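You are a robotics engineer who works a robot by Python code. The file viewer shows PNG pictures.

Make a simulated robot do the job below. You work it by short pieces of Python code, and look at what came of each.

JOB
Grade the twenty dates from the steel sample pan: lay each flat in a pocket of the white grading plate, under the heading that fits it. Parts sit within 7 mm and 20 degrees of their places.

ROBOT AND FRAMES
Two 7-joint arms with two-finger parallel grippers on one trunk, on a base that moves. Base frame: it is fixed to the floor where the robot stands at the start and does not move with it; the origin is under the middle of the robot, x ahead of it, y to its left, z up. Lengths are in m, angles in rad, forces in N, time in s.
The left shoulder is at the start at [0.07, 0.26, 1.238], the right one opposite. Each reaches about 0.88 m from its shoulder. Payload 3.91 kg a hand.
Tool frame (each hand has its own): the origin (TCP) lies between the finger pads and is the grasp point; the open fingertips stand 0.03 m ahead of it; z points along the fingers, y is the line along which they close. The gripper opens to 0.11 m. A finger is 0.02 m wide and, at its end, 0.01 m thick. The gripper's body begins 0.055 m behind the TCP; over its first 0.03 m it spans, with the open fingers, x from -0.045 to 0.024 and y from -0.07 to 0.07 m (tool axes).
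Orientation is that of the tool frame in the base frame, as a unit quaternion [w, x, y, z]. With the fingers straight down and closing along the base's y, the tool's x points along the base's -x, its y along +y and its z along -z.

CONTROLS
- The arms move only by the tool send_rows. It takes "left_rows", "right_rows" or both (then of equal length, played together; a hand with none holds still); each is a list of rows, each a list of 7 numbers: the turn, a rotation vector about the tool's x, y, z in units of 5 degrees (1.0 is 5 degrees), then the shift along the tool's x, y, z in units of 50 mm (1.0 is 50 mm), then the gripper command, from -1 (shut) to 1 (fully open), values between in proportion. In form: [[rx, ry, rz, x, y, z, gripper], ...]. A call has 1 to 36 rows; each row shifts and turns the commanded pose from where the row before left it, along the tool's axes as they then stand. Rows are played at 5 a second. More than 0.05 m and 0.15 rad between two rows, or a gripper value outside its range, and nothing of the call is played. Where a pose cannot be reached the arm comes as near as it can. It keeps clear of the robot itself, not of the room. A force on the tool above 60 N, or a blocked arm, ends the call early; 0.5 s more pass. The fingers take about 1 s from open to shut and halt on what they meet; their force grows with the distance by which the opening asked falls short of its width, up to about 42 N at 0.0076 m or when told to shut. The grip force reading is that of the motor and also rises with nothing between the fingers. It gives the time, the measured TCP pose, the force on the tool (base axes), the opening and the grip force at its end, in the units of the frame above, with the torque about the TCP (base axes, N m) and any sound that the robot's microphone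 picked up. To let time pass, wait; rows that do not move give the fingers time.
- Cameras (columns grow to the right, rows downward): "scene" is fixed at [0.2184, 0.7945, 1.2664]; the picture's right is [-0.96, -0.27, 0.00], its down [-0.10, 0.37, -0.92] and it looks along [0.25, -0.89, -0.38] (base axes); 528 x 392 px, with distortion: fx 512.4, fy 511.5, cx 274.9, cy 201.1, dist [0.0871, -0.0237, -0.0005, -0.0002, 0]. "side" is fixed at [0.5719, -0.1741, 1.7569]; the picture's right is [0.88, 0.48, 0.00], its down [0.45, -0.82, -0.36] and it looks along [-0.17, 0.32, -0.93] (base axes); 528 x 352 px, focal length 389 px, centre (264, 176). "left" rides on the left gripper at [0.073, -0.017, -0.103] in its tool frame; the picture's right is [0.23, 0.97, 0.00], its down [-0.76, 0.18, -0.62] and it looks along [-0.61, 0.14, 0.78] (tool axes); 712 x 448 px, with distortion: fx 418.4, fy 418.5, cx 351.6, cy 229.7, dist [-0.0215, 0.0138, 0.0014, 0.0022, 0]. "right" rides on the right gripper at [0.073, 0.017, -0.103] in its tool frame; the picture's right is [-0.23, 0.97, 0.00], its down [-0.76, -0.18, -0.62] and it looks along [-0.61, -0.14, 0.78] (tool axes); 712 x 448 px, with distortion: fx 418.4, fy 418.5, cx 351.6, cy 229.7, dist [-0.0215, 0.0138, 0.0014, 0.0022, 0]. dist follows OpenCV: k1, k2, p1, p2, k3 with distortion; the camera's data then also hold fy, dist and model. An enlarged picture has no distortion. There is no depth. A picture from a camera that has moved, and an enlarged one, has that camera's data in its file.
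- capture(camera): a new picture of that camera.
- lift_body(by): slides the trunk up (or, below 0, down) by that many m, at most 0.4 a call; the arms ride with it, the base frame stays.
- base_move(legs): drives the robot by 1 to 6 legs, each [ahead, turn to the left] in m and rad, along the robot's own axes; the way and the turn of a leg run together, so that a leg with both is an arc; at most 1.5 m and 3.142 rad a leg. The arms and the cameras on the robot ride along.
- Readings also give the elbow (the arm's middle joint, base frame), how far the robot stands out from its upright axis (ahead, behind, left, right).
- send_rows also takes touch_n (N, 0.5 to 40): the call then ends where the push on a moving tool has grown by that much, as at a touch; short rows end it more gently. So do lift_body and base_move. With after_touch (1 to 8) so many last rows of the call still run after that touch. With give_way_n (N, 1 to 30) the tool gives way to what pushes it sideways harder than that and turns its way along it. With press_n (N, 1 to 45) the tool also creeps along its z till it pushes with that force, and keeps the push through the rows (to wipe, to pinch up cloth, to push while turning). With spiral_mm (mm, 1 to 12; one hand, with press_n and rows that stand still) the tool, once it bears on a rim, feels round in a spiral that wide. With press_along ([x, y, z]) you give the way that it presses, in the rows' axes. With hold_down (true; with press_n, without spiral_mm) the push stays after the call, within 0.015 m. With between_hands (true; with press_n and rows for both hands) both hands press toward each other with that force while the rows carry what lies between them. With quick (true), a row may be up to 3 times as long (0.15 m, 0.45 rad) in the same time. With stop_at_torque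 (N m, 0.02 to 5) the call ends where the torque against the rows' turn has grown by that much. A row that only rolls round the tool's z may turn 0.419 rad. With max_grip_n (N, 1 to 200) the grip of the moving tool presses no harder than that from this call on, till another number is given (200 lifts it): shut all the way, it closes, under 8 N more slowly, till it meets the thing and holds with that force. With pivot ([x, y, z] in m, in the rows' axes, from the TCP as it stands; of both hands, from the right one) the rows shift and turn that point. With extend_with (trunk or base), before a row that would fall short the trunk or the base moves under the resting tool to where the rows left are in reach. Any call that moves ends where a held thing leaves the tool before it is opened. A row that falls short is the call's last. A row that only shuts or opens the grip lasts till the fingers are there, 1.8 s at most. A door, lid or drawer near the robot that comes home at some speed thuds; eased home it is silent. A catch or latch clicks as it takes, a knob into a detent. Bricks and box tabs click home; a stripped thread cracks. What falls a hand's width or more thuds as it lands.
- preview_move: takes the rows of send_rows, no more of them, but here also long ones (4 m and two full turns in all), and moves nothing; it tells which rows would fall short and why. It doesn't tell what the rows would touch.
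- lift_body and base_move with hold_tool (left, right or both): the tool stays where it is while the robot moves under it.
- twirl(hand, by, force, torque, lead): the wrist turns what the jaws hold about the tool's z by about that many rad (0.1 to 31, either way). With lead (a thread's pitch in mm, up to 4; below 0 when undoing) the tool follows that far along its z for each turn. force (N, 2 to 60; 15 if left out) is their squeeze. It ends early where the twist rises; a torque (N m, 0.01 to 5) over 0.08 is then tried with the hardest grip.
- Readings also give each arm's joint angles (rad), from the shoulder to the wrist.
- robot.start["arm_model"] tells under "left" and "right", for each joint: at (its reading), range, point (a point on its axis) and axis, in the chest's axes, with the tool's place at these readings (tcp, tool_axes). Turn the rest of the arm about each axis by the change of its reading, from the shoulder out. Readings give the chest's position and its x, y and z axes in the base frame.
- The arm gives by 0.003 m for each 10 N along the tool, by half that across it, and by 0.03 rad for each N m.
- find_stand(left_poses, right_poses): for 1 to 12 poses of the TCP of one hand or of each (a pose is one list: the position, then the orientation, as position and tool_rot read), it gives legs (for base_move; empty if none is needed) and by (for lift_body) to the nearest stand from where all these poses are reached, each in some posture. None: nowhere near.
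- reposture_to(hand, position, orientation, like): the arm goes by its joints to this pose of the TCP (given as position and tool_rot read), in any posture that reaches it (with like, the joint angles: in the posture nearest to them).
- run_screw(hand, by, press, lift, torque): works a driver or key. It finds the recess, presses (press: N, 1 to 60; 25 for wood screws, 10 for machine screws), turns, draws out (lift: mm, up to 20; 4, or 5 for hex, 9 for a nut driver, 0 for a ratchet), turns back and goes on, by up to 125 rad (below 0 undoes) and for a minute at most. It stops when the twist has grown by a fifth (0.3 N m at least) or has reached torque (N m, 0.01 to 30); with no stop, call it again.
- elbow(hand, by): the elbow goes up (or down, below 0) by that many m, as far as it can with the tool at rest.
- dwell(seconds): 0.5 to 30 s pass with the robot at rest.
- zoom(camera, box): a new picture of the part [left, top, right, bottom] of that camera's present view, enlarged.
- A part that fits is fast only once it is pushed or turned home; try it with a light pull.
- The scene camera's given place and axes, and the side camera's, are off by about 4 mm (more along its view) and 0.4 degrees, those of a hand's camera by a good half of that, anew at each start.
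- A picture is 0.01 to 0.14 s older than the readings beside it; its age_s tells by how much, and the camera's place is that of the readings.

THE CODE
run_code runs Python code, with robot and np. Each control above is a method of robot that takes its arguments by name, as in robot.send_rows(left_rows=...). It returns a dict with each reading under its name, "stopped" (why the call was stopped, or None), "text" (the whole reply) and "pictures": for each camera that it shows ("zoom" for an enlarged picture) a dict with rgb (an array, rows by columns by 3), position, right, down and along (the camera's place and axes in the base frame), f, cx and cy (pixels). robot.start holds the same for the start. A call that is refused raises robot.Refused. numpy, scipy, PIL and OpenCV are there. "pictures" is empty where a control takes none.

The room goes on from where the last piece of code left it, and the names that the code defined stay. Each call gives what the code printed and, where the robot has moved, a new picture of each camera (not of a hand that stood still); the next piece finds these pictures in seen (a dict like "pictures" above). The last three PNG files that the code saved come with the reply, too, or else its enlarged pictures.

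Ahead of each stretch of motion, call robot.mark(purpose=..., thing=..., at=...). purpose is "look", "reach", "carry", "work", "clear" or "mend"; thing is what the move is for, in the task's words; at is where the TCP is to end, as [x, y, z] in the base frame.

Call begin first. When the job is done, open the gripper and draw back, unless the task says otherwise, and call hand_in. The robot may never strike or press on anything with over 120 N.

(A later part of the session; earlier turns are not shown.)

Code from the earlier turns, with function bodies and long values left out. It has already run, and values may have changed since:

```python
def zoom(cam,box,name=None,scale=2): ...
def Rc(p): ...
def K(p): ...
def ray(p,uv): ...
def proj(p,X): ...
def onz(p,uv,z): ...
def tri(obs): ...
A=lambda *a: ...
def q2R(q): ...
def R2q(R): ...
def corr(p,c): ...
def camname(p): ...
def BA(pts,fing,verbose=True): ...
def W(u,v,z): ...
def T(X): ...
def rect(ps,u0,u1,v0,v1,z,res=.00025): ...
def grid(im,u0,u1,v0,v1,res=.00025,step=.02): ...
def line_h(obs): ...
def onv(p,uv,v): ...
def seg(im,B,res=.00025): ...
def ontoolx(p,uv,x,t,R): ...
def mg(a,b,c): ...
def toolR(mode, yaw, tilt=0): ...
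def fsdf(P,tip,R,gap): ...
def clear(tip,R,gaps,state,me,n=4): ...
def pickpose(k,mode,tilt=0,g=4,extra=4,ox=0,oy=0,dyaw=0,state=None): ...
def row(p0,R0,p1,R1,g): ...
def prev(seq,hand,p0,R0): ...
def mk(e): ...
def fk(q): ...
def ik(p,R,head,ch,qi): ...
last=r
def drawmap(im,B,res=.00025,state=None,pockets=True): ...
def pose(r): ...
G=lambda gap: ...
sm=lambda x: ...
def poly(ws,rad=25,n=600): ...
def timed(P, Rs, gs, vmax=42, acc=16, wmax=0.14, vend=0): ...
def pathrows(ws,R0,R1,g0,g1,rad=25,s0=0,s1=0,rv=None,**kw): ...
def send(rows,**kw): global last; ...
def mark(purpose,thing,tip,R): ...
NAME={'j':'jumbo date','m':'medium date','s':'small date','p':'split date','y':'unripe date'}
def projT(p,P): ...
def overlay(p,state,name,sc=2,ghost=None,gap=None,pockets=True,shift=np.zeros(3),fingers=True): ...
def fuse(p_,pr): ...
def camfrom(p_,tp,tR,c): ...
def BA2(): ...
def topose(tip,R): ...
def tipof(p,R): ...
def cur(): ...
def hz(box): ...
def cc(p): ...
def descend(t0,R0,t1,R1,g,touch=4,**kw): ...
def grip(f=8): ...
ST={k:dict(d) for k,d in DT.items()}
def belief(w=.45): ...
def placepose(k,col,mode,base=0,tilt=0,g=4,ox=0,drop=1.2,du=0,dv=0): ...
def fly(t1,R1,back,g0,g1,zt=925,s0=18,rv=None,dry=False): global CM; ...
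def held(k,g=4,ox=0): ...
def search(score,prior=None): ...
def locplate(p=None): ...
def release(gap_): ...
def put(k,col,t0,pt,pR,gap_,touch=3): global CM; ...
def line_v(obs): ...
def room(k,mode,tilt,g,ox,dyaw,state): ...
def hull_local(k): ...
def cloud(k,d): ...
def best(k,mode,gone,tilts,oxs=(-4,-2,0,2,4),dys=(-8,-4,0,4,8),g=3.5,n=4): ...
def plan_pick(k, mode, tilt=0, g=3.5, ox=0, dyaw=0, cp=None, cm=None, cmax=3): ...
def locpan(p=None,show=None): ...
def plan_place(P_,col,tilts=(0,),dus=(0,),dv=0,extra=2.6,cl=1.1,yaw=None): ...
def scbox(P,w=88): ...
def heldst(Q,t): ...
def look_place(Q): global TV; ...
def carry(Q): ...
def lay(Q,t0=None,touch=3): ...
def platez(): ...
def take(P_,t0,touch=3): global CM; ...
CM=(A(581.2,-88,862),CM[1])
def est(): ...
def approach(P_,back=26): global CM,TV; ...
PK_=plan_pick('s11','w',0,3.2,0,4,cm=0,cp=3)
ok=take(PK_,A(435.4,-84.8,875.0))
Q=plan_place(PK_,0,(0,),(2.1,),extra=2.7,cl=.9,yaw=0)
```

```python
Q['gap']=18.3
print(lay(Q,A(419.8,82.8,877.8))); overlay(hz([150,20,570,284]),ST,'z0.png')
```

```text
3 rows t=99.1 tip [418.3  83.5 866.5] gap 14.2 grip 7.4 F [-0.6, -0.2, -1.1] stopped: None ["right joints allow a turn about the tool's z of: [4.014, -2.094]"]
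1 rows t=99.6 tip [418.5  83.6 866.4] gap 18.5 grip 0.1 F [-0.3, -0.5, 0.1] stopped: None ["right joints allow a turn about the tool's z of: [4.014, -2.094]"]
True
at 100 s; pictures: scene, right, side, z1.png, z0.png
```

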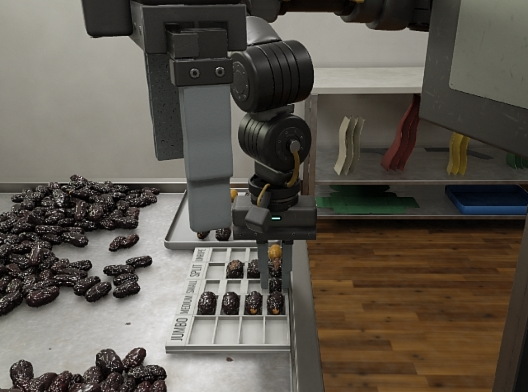

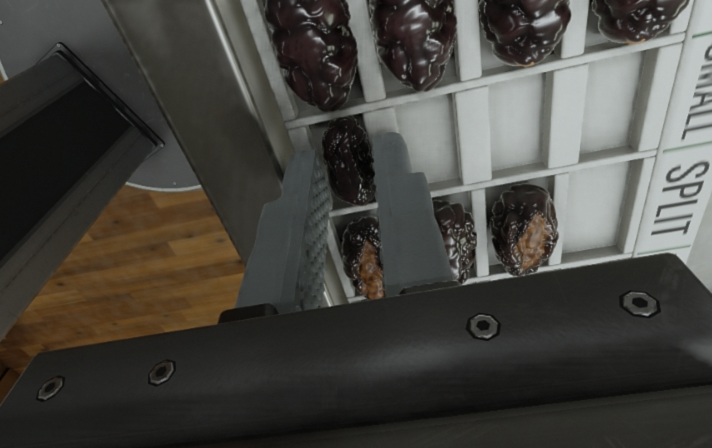

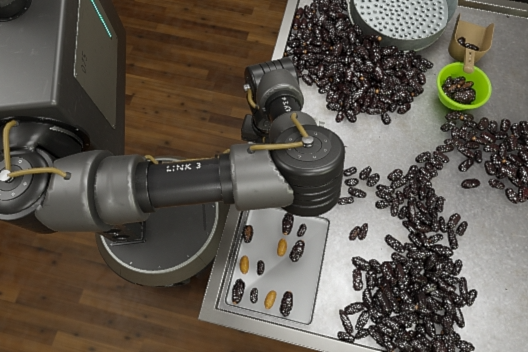

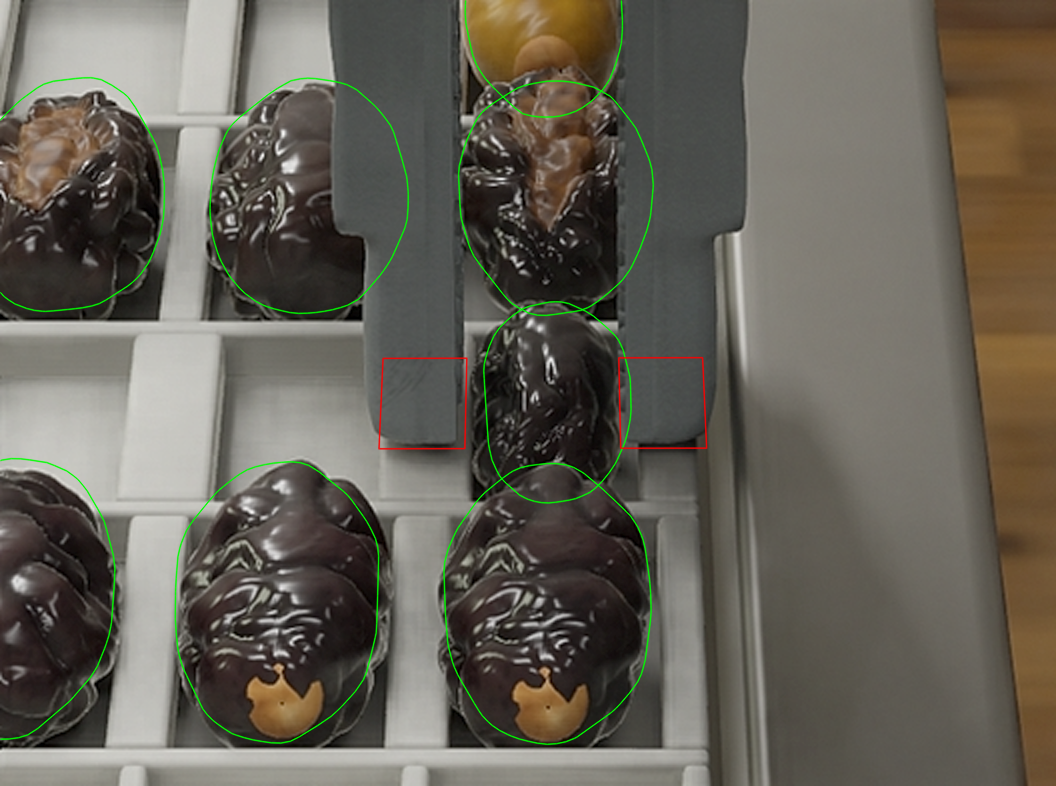

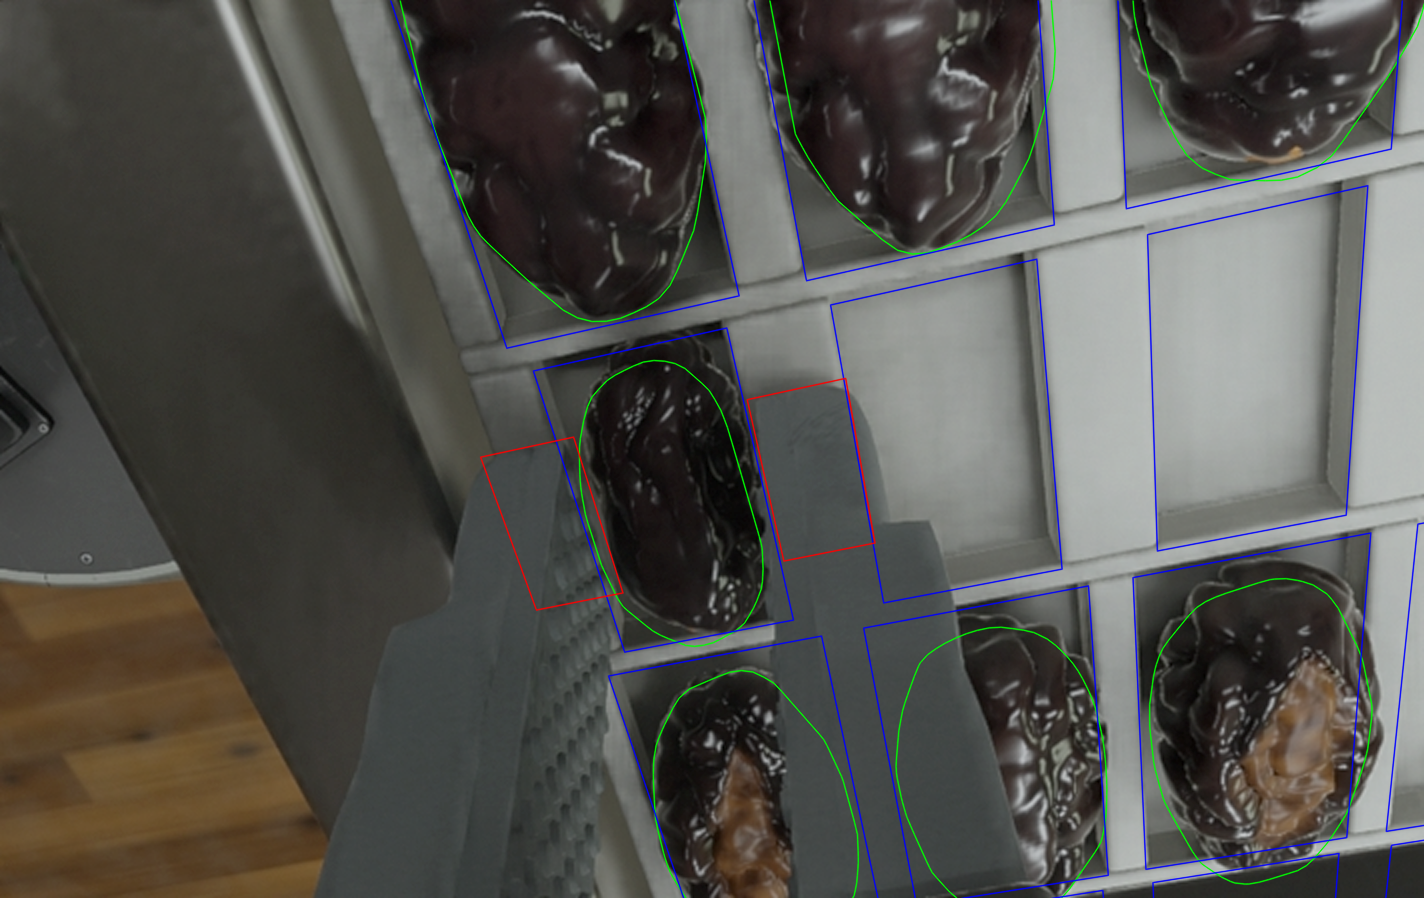

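```python
ST['s11'].update(u=418.3,v=83.3)
PK_=plan_pick('p21','e',0,4,-3,-4)
approach(PK_)
overlay(zoom('scene',scbox(PK_['tip']+[0,0,12],70)),ST,'z2.png',ghost=(PK_['tip'],PK_['R']))
```

```text
p21 room 44.3 17.2 gap 50.2 width 44.2 {'panwall': 3.3, 'floor': 6.0, 'y31': 14.2, 'rim': 17.8}
15 rows t=103.0 tip [ 427.6 -131.3  887.5] gap 50.6 grip 0.0 F [0.3, 0.3, -0.2] stopped: None ["right joints allow a turn about the tool's z of: [2.618, -3.316]"]
aim [ 427.4 -129.8  887.2] rot err [ 0.19 -0.07 -0.07] [1.733, 0.703, -2.107, 2.414, -1.18, -0.23, 0.393]
pan: n 109 score 0.77 tip by sight [ 425.7 -130.7  886.4] reading [ 427.6 -131.3  887.5] cmd [ 427.4 -129.8  887.1]
at 103 s; pictures: scene, right, side, z0.png, z1.png, z2.png
```

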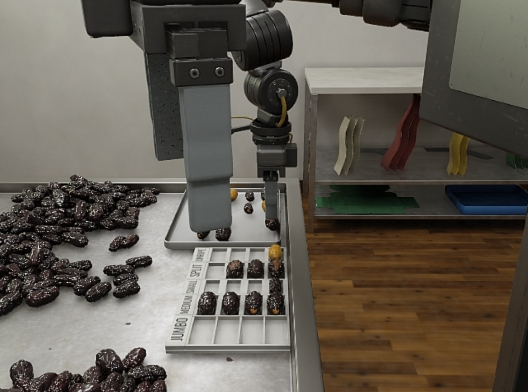

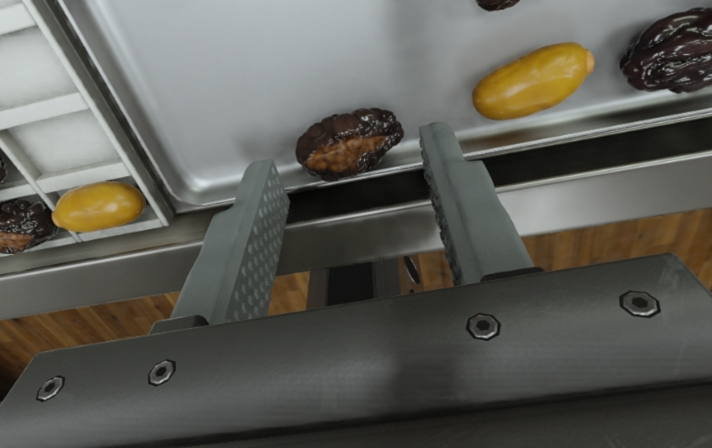

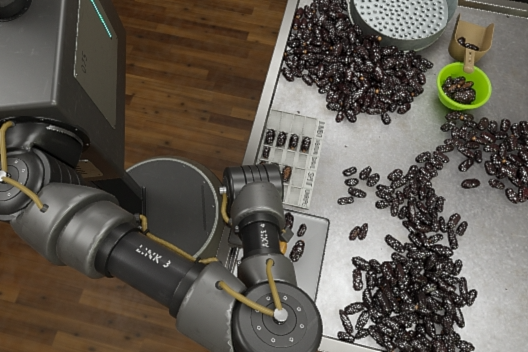

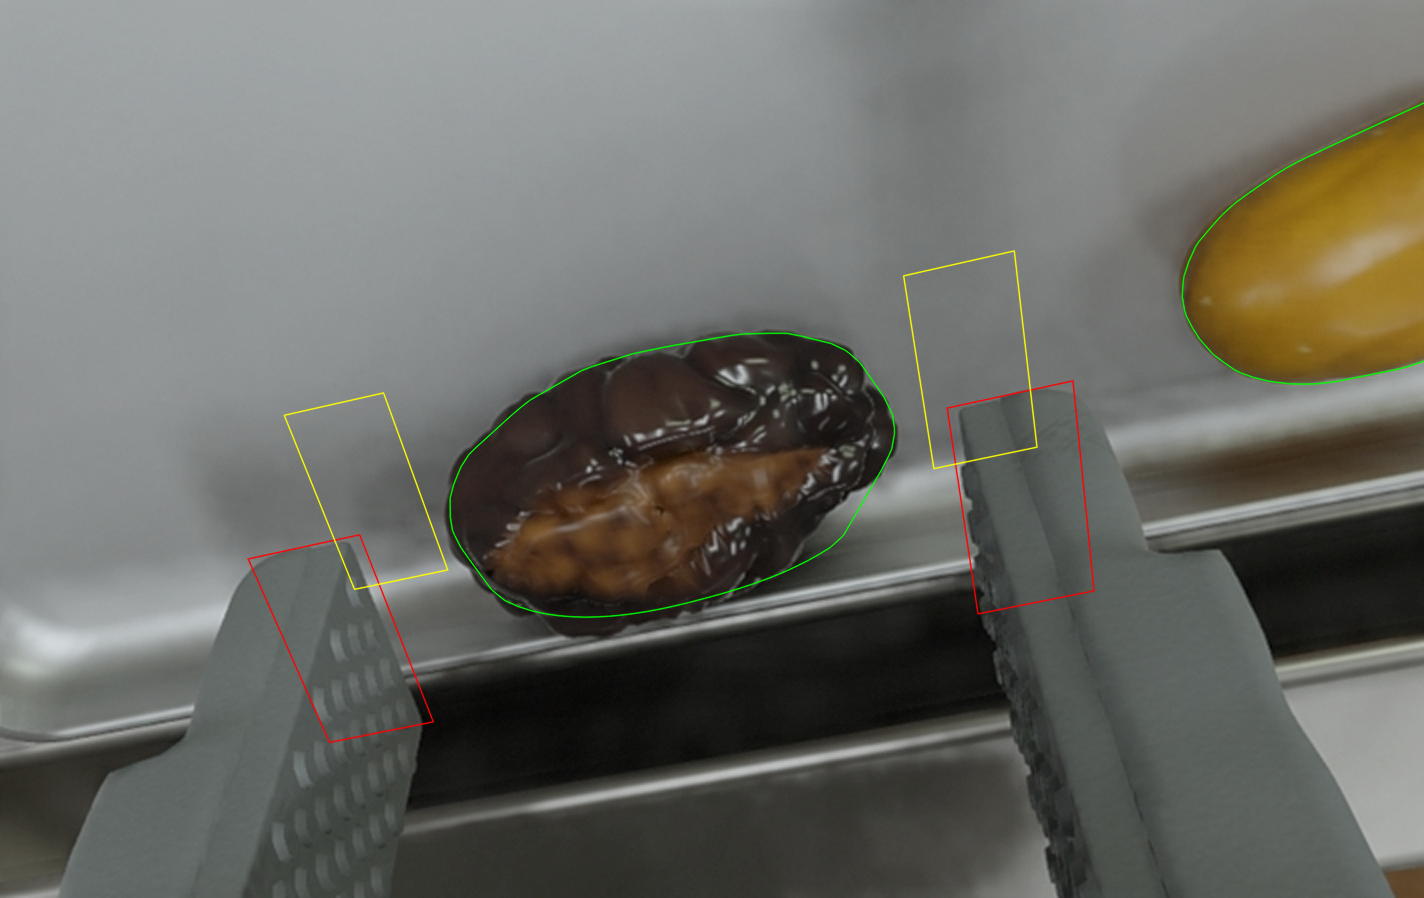

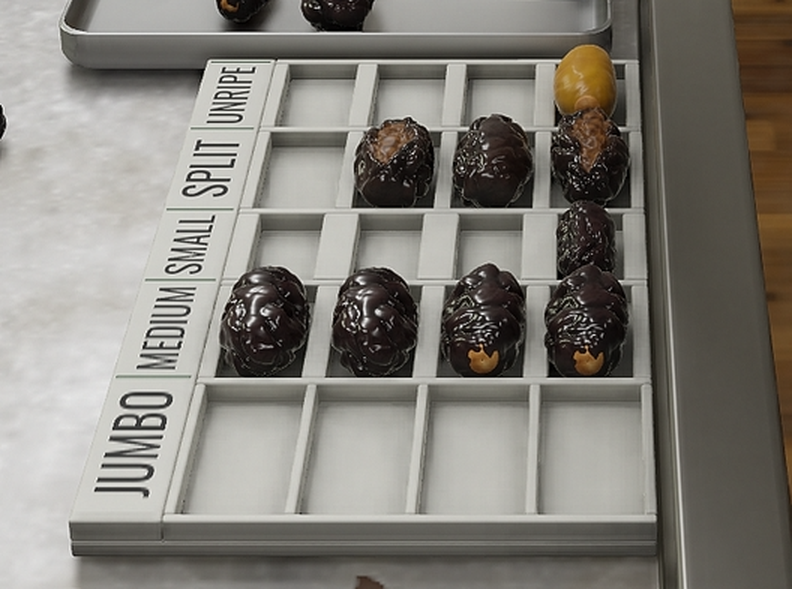

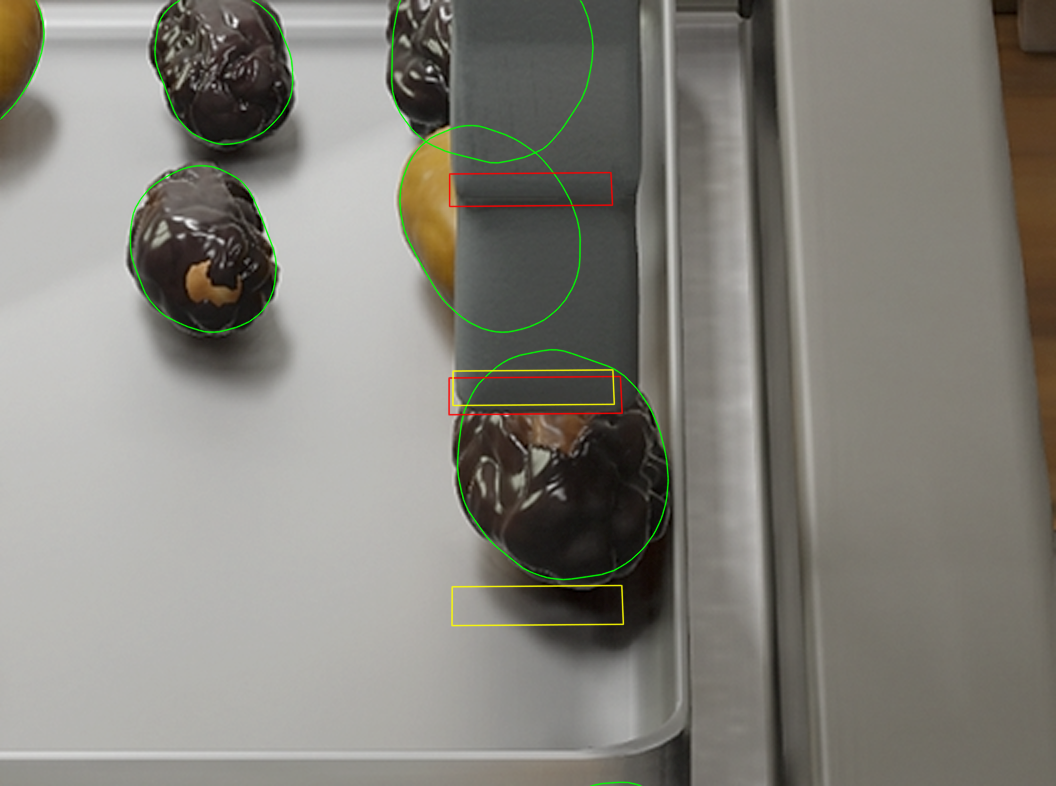

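```python
Q=plan_place(PK_,3,cl=1.2); Q['gap']=47
if take(PK_,est()): carry(Q)
```

```text
place p21 3 above floor 1.4 tilt 0 du 0 {'plate': 1.2, 'p35': 14.8, 'p25': 43.0}
6 rows t=104.6 tip [ 427.4 -130.4  862.8] gap 50.6 grip 0.1 F [0.2, 0.5, -0.1] stopped: None ["right joints allow a turn about the tool's z of: [2.618, -3.316]"]
1 rows t=106.2 tip [ 427.2 -131.   861.4] gap 41.1 grip 7.3 F [1.4, -1.3, 0.2] stopped: None ["right joints allow a turn about the tool's z of: [2.618, -3.316]"]
9 rows t=108.5 tip [513.5  35.5 880.6] gap 41.1 grip 6.8 F [1.0, 0.2, -0.5] stopped: None ["right joints allow a turn about the tool's z of: [2.618, -3.491]"]
aim [513.   36.4 879. ] rot err [ 0.04 -0.01  0.02] [1.705, 0.309, -2.033, 1.808, -1.131, 0.028, 0.326]
plate: n 212 score 0.64 tip by sight [512.3  35.5 879.6] reading [513.5  35.5 880.6] cmd [513.   36.4 879. ]
at 109 s; pictures: scene, right, side, z2.png, z0.png
```

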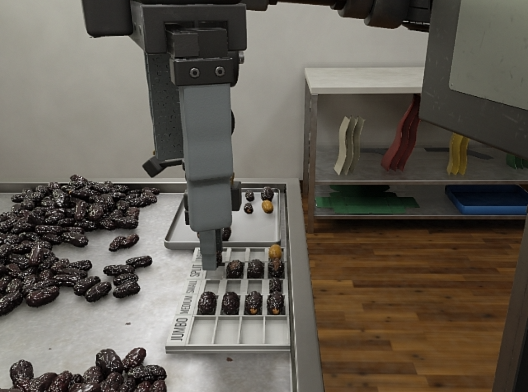

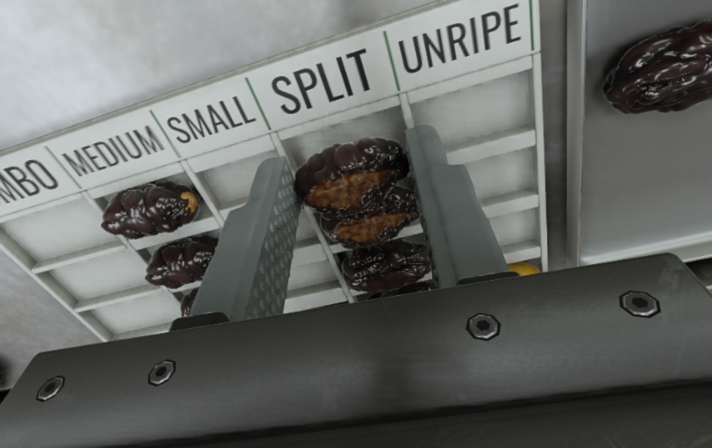

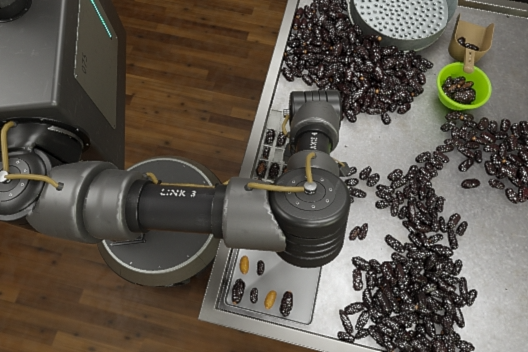

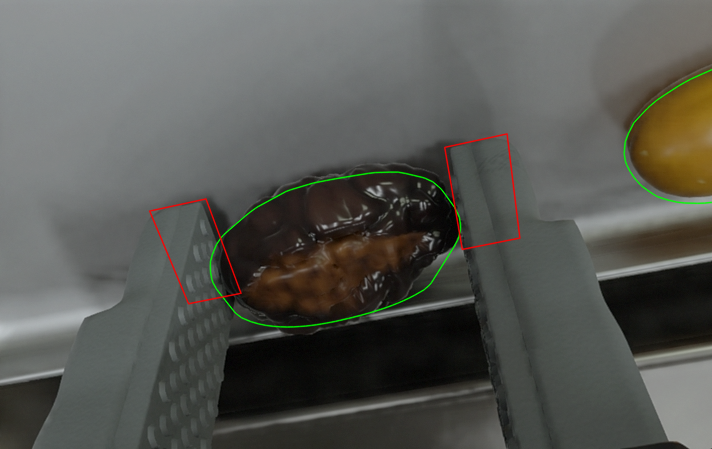

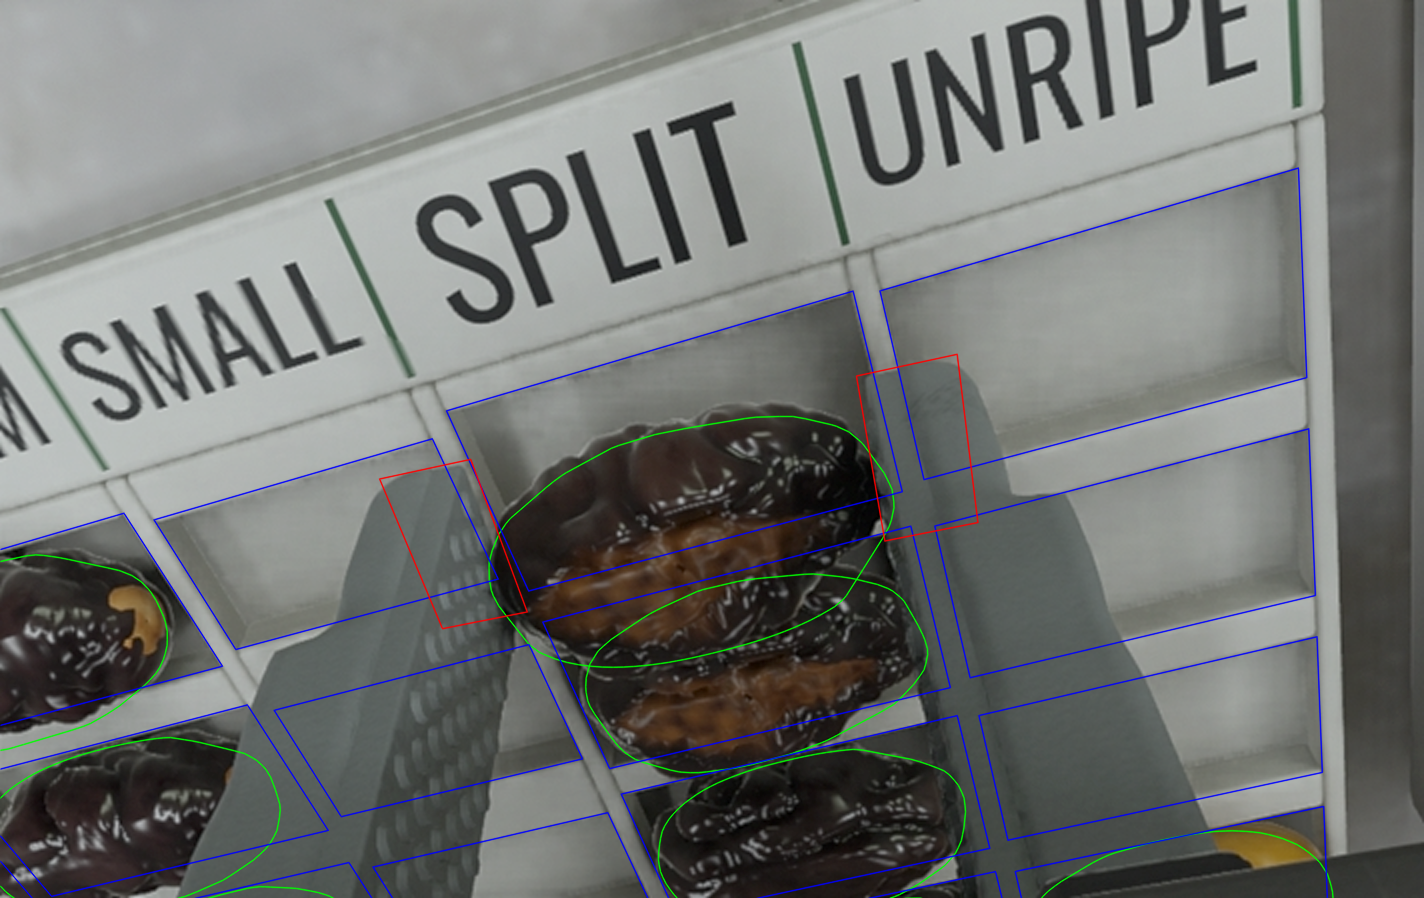

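```python
Q['tip'][0]-=.3
if lay(Q,est()):
    PK_=plan_pick('s32','w',0,3.3,0,0,cm=2.3,cp=2.3)
    approach(PK_)
```

```text
3 rows t=109.5 tip [514.4  37.6 865.6] gap 41.1 grip 7.3 F [0.7, 0.1, 0.2] stopped: None ["right joints allow a turn about the tool's z of: [2.793, -3.491]"]
1 rows t=110.3 tip [514.4  37.5 865.4] gap 47.2 grip 0.1 F [-0.8, -0.1, -0.3] stopped: None ["right joints allow a turn about the tool's z of: [2.793, -3.491]"]
s32 room 79.6 7.3 gap 22.5 width 17.9 {'floor': 4.8, 'y31': 5.0, 'j41': 25.9, 'y23': 26.0}
16 rows t=114.1 tip [ 470.4 -198.9  885.8] gap 23.0 grip 0.1 F [-0.3, -0.1, 0.2] stopped: None ["right joints allow a turn about the tool's z of: [4.538, -1.222]"]
aim [ 471.1 -198.2  886. ] rot err [-0.06 -0.02 -0.12] [1.81, 0.941, -2.189, 2.302, -1.159, -0.168, -1.669]
pan: n 180 score 0.80 tip by sight [ 470.  -199.3  885.4] reading [ 470.4 -198.9  885.8] cmd [ 471.1 -198.2  885.5]
at 114 s; pictures: scene, right, side, z0.png, z1.png
```

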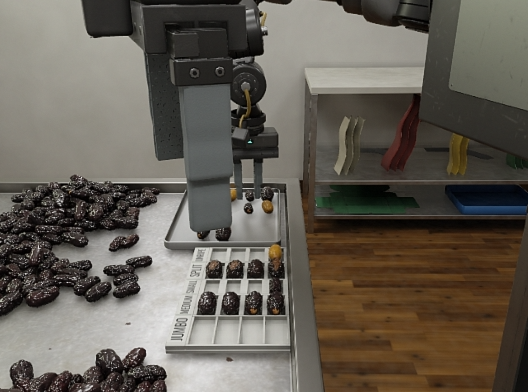

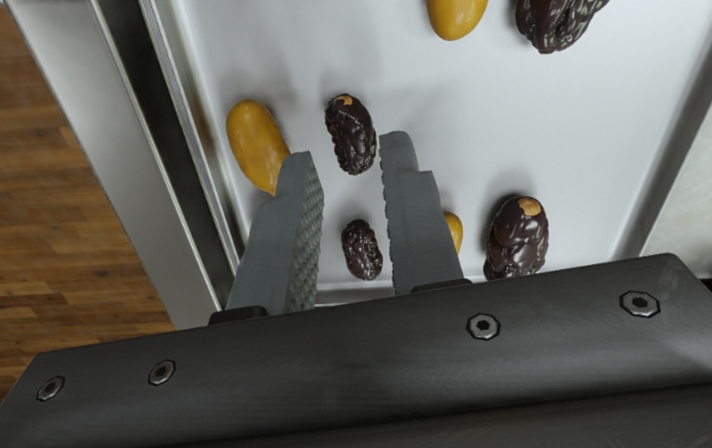

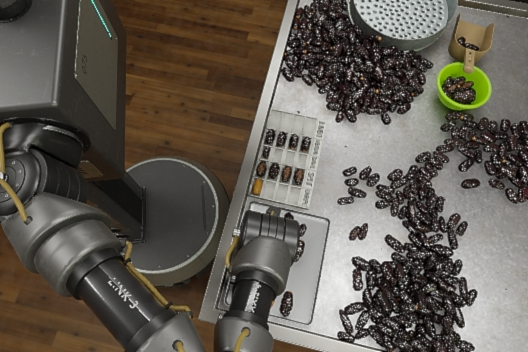

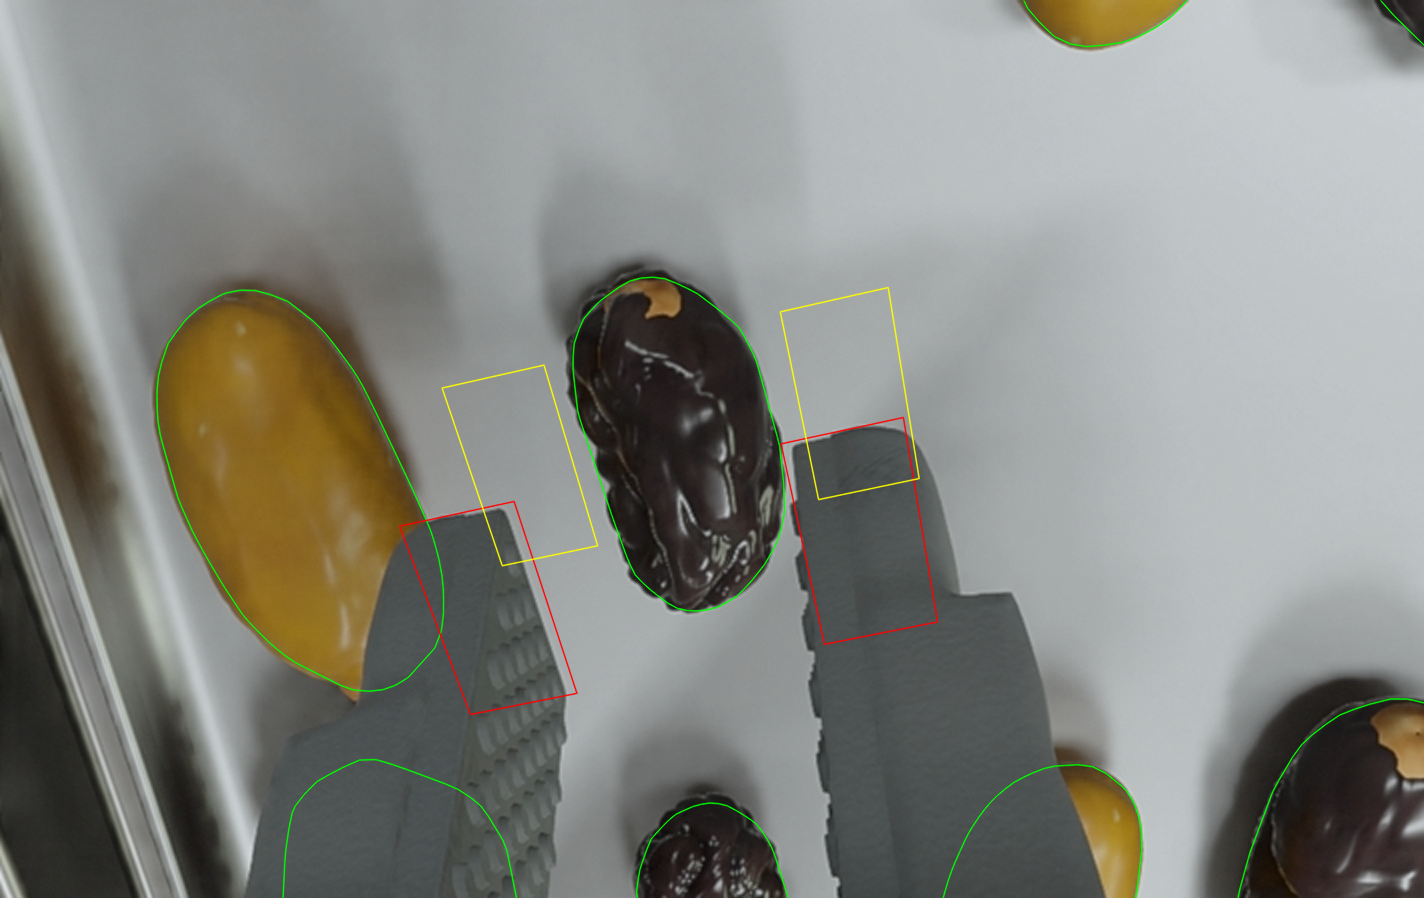

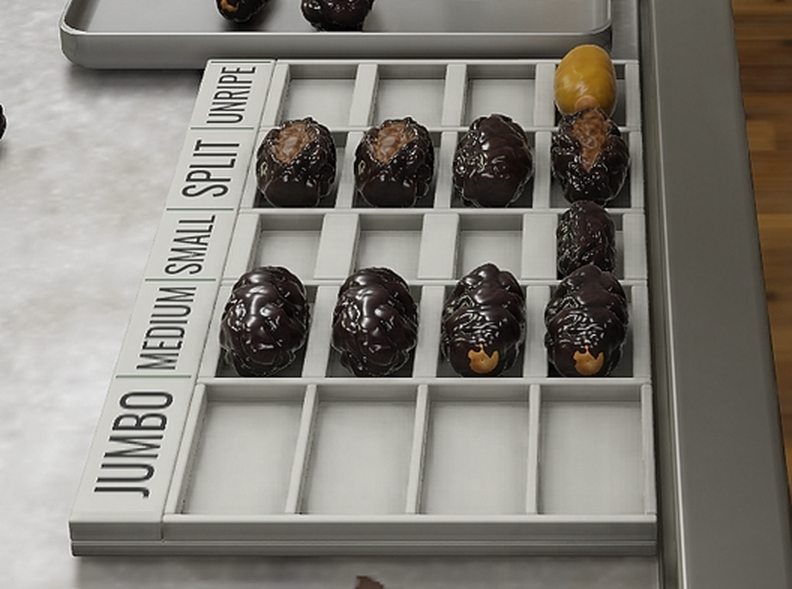

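```python
def take_carry(P_,col,tilts=(0,),dus=(0,),yaw=None,t0=None):
    global Q
    if not take(P_,est() if t0 is None else t0): print('NOT TAKEN'); return
    P_['w']=last['right_finger_gap']*1e3+1
    Q=plan_place(P_,col,tilts,dus,extra=4,cl=1.1,yaw=yaw); carry(Q)
    overlay(zoom('scene',scbox(Q['tip'],80)),heldst(Q,TV),'z1.png',sc=1.5)
take_carry(PK_,1,dus=(.3,))
```

```text
6 rows t=115.8 tip [ 472.4 -199.3  861.7] gap 23.0 grip 0.0 F [-0.7, -0.6, 0.0] stopped: None ["right joints allow a turn about the tool's z of: [4.712, -1.222]"]
1 rows t=116.8 tip [ 472.3 -199.2  861.3] gap 14.6 grip 8.5 F [-0.9, -0.1, 0.3] stopped: None ["right joints allow a turn about the tool's z of: [4.712, -1.222]"]
place s32 1 above floor 2.5 tilt 0 du 0.3 {'plate': 1.1, 's11': 1.6, 'p25': 14.6, 'm15': 14.7}
11 rows t=119.5 tip [447.   83.1 878.3] gap 14.5 grip 7.6 F [0.3, 0.4, 1.1] stopped: None ["right joints allow a turn about the tool's z of: [4.014, -1.92]"]
aim [448.6  82.1 878.9] rot err [-0.09 -0.    0.06] [1.672, 0.159, -1.972, 1.883, -1.175, -0.023, -1.089]
plate: n 85 score 0.79 tip by sight [447.1  81.1 877.3] reading [447.   83.1 878.3] cmd [448.6  82.1 878.9]
at 120 s; pictures: scene, right, side, z2.png, z0.png, z1.png
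```

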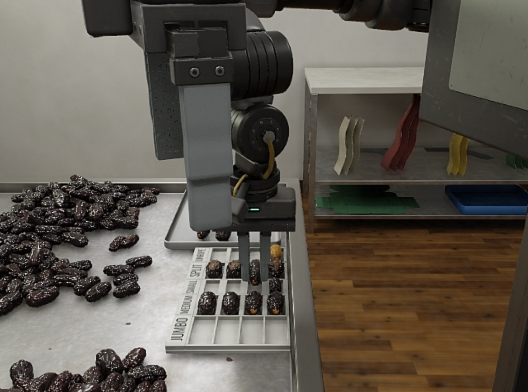

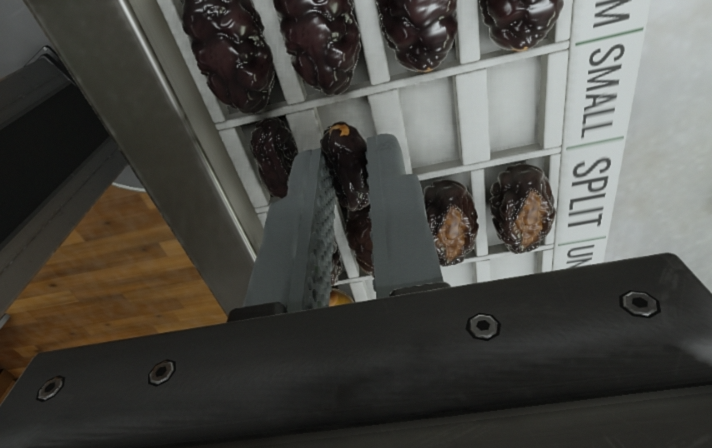

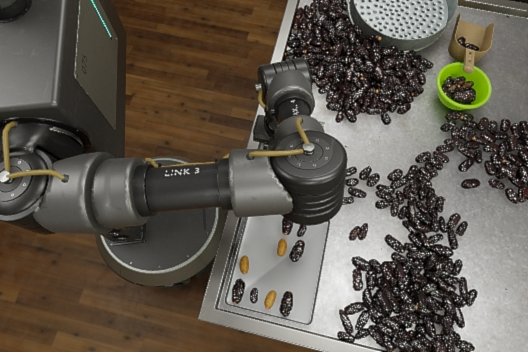

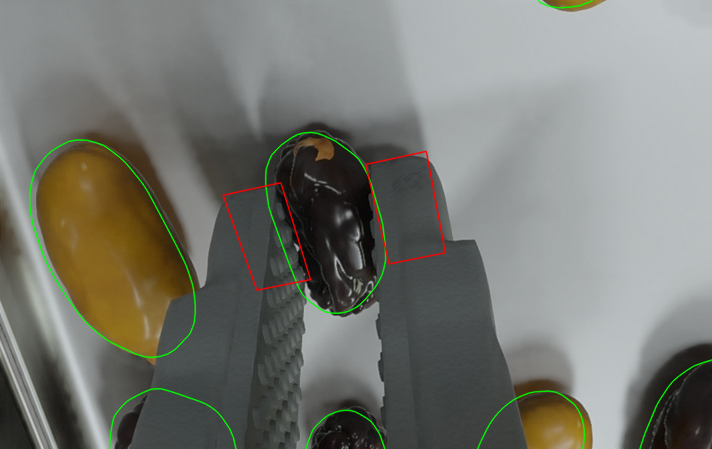

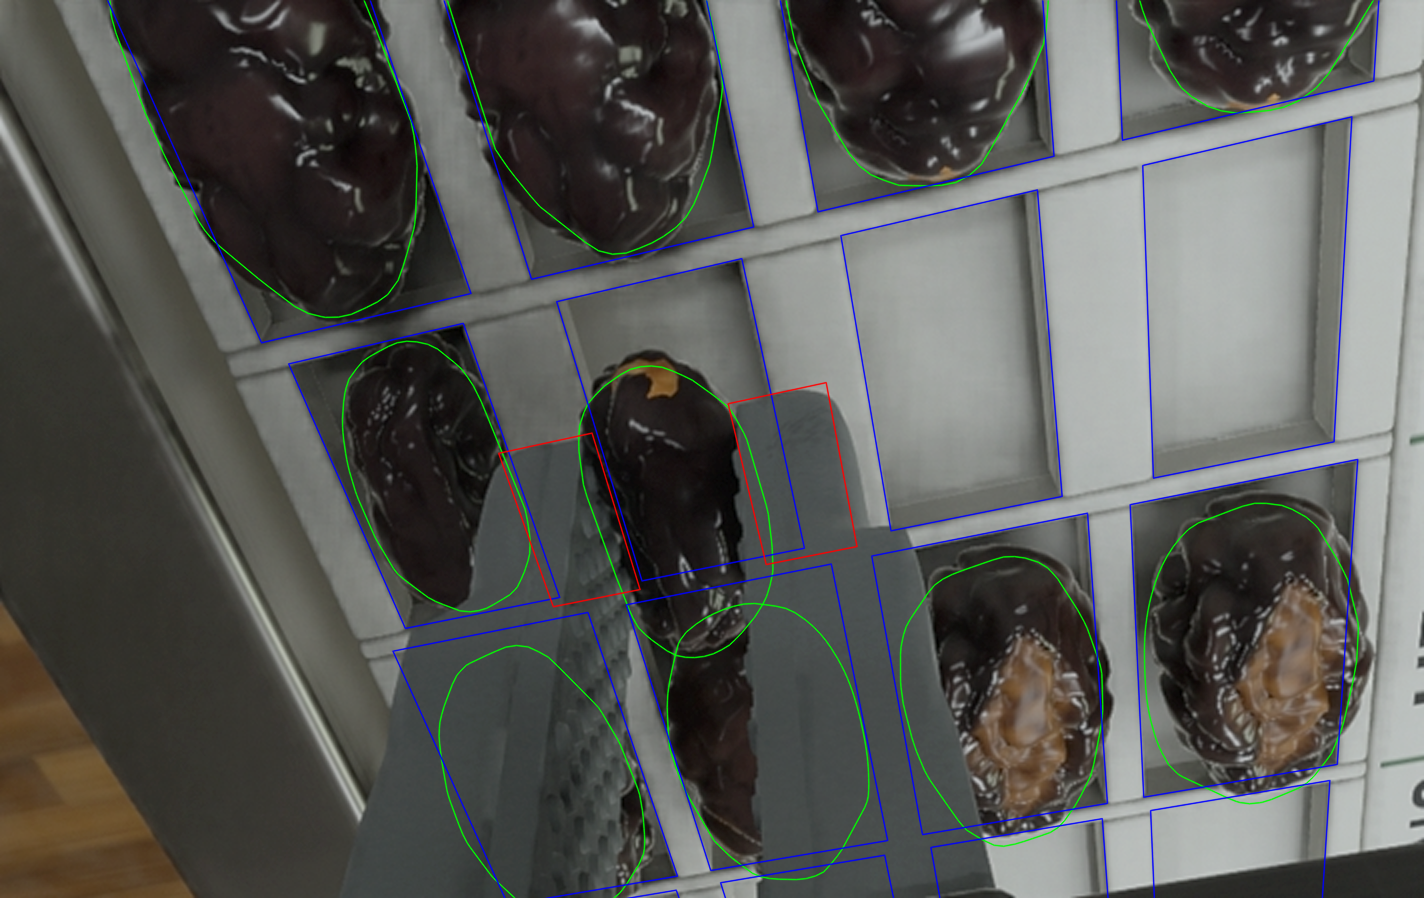

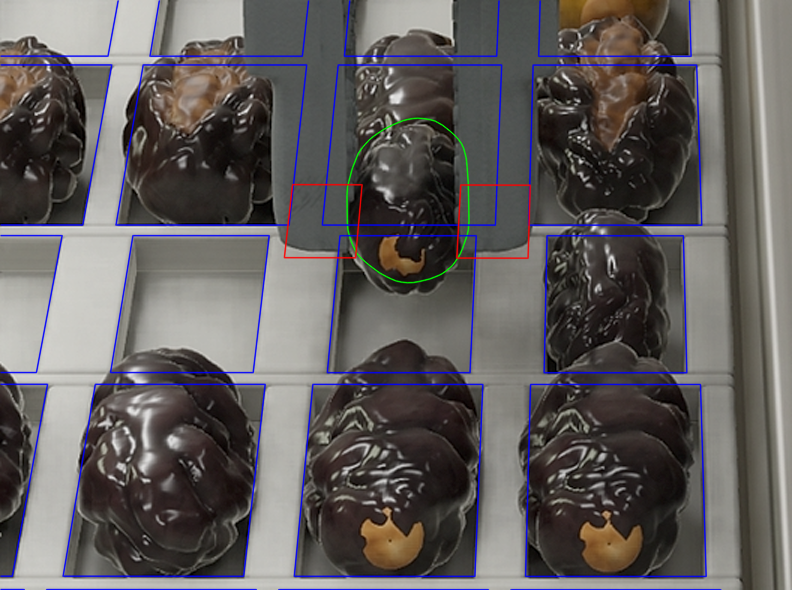

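```python
Q['tip']+=[-.2,-.9,0]; Q['gap']=19
if lay(Q,est()):
    PK_=plan_pick('s42','w',0,3.5,0,-1,cm=.9,cp=1.8)
    PK_['gap']=22.1; PK_['tip'][0]+=.5
    approach(PK_,24)
    overlay(zoom('scene',scbox(PK_['tip']+[0,0,12],60)),ST,'z2.png',ghost=(PK_['tip'],PK_['R']))
```

```text
3 rows t=120.5 tip [449.3  83.8 866.7] gap 14.5 grip 8.0 F [-0.3, 0.2, 0.5] stopped: None ["right joints allow a turn about the tool's z of: [4.189, -1.92]"]
1 rows t=121.1 tip [449.4  84.  866.5] gap 18.2 grip 0.0 F [-0.1, 0.0, 0.5] stopped: None ["right joints allow a turn about the tool's z of: [4.189, -1.92]"]
s42 room 4.6 2.5 gap 20.8 width 18.1 {'j41': 1.7, 'y43': 2.8, 'floor': 4.6, 'panwall': 15.7}
12 rows t=123.9 tip [ 473.4 -261.9  884.7] gap 22.3 grip 0.0 F [0.9, 0.4, -1.0] stopped: None ["right joints allow a turn about the tool's z of: [4.712, -1.047]"]
aim [ 471.9 -259.9  883.8] rot err [-0.07 -0.11  0.06] [1.798, 1.162, -2.143, 2.286, -1.234, -0.168, -1.857]
pan: n 182 score 0.78 tip by sight [ 471.9 -261.8  883.9] reading [ 473.4 -261.9  884.7] cmd [ 471.9 -259.9  884.1]
at 124 s; pictures: scene, right, side, z0.png, z1.png, z2.png
```

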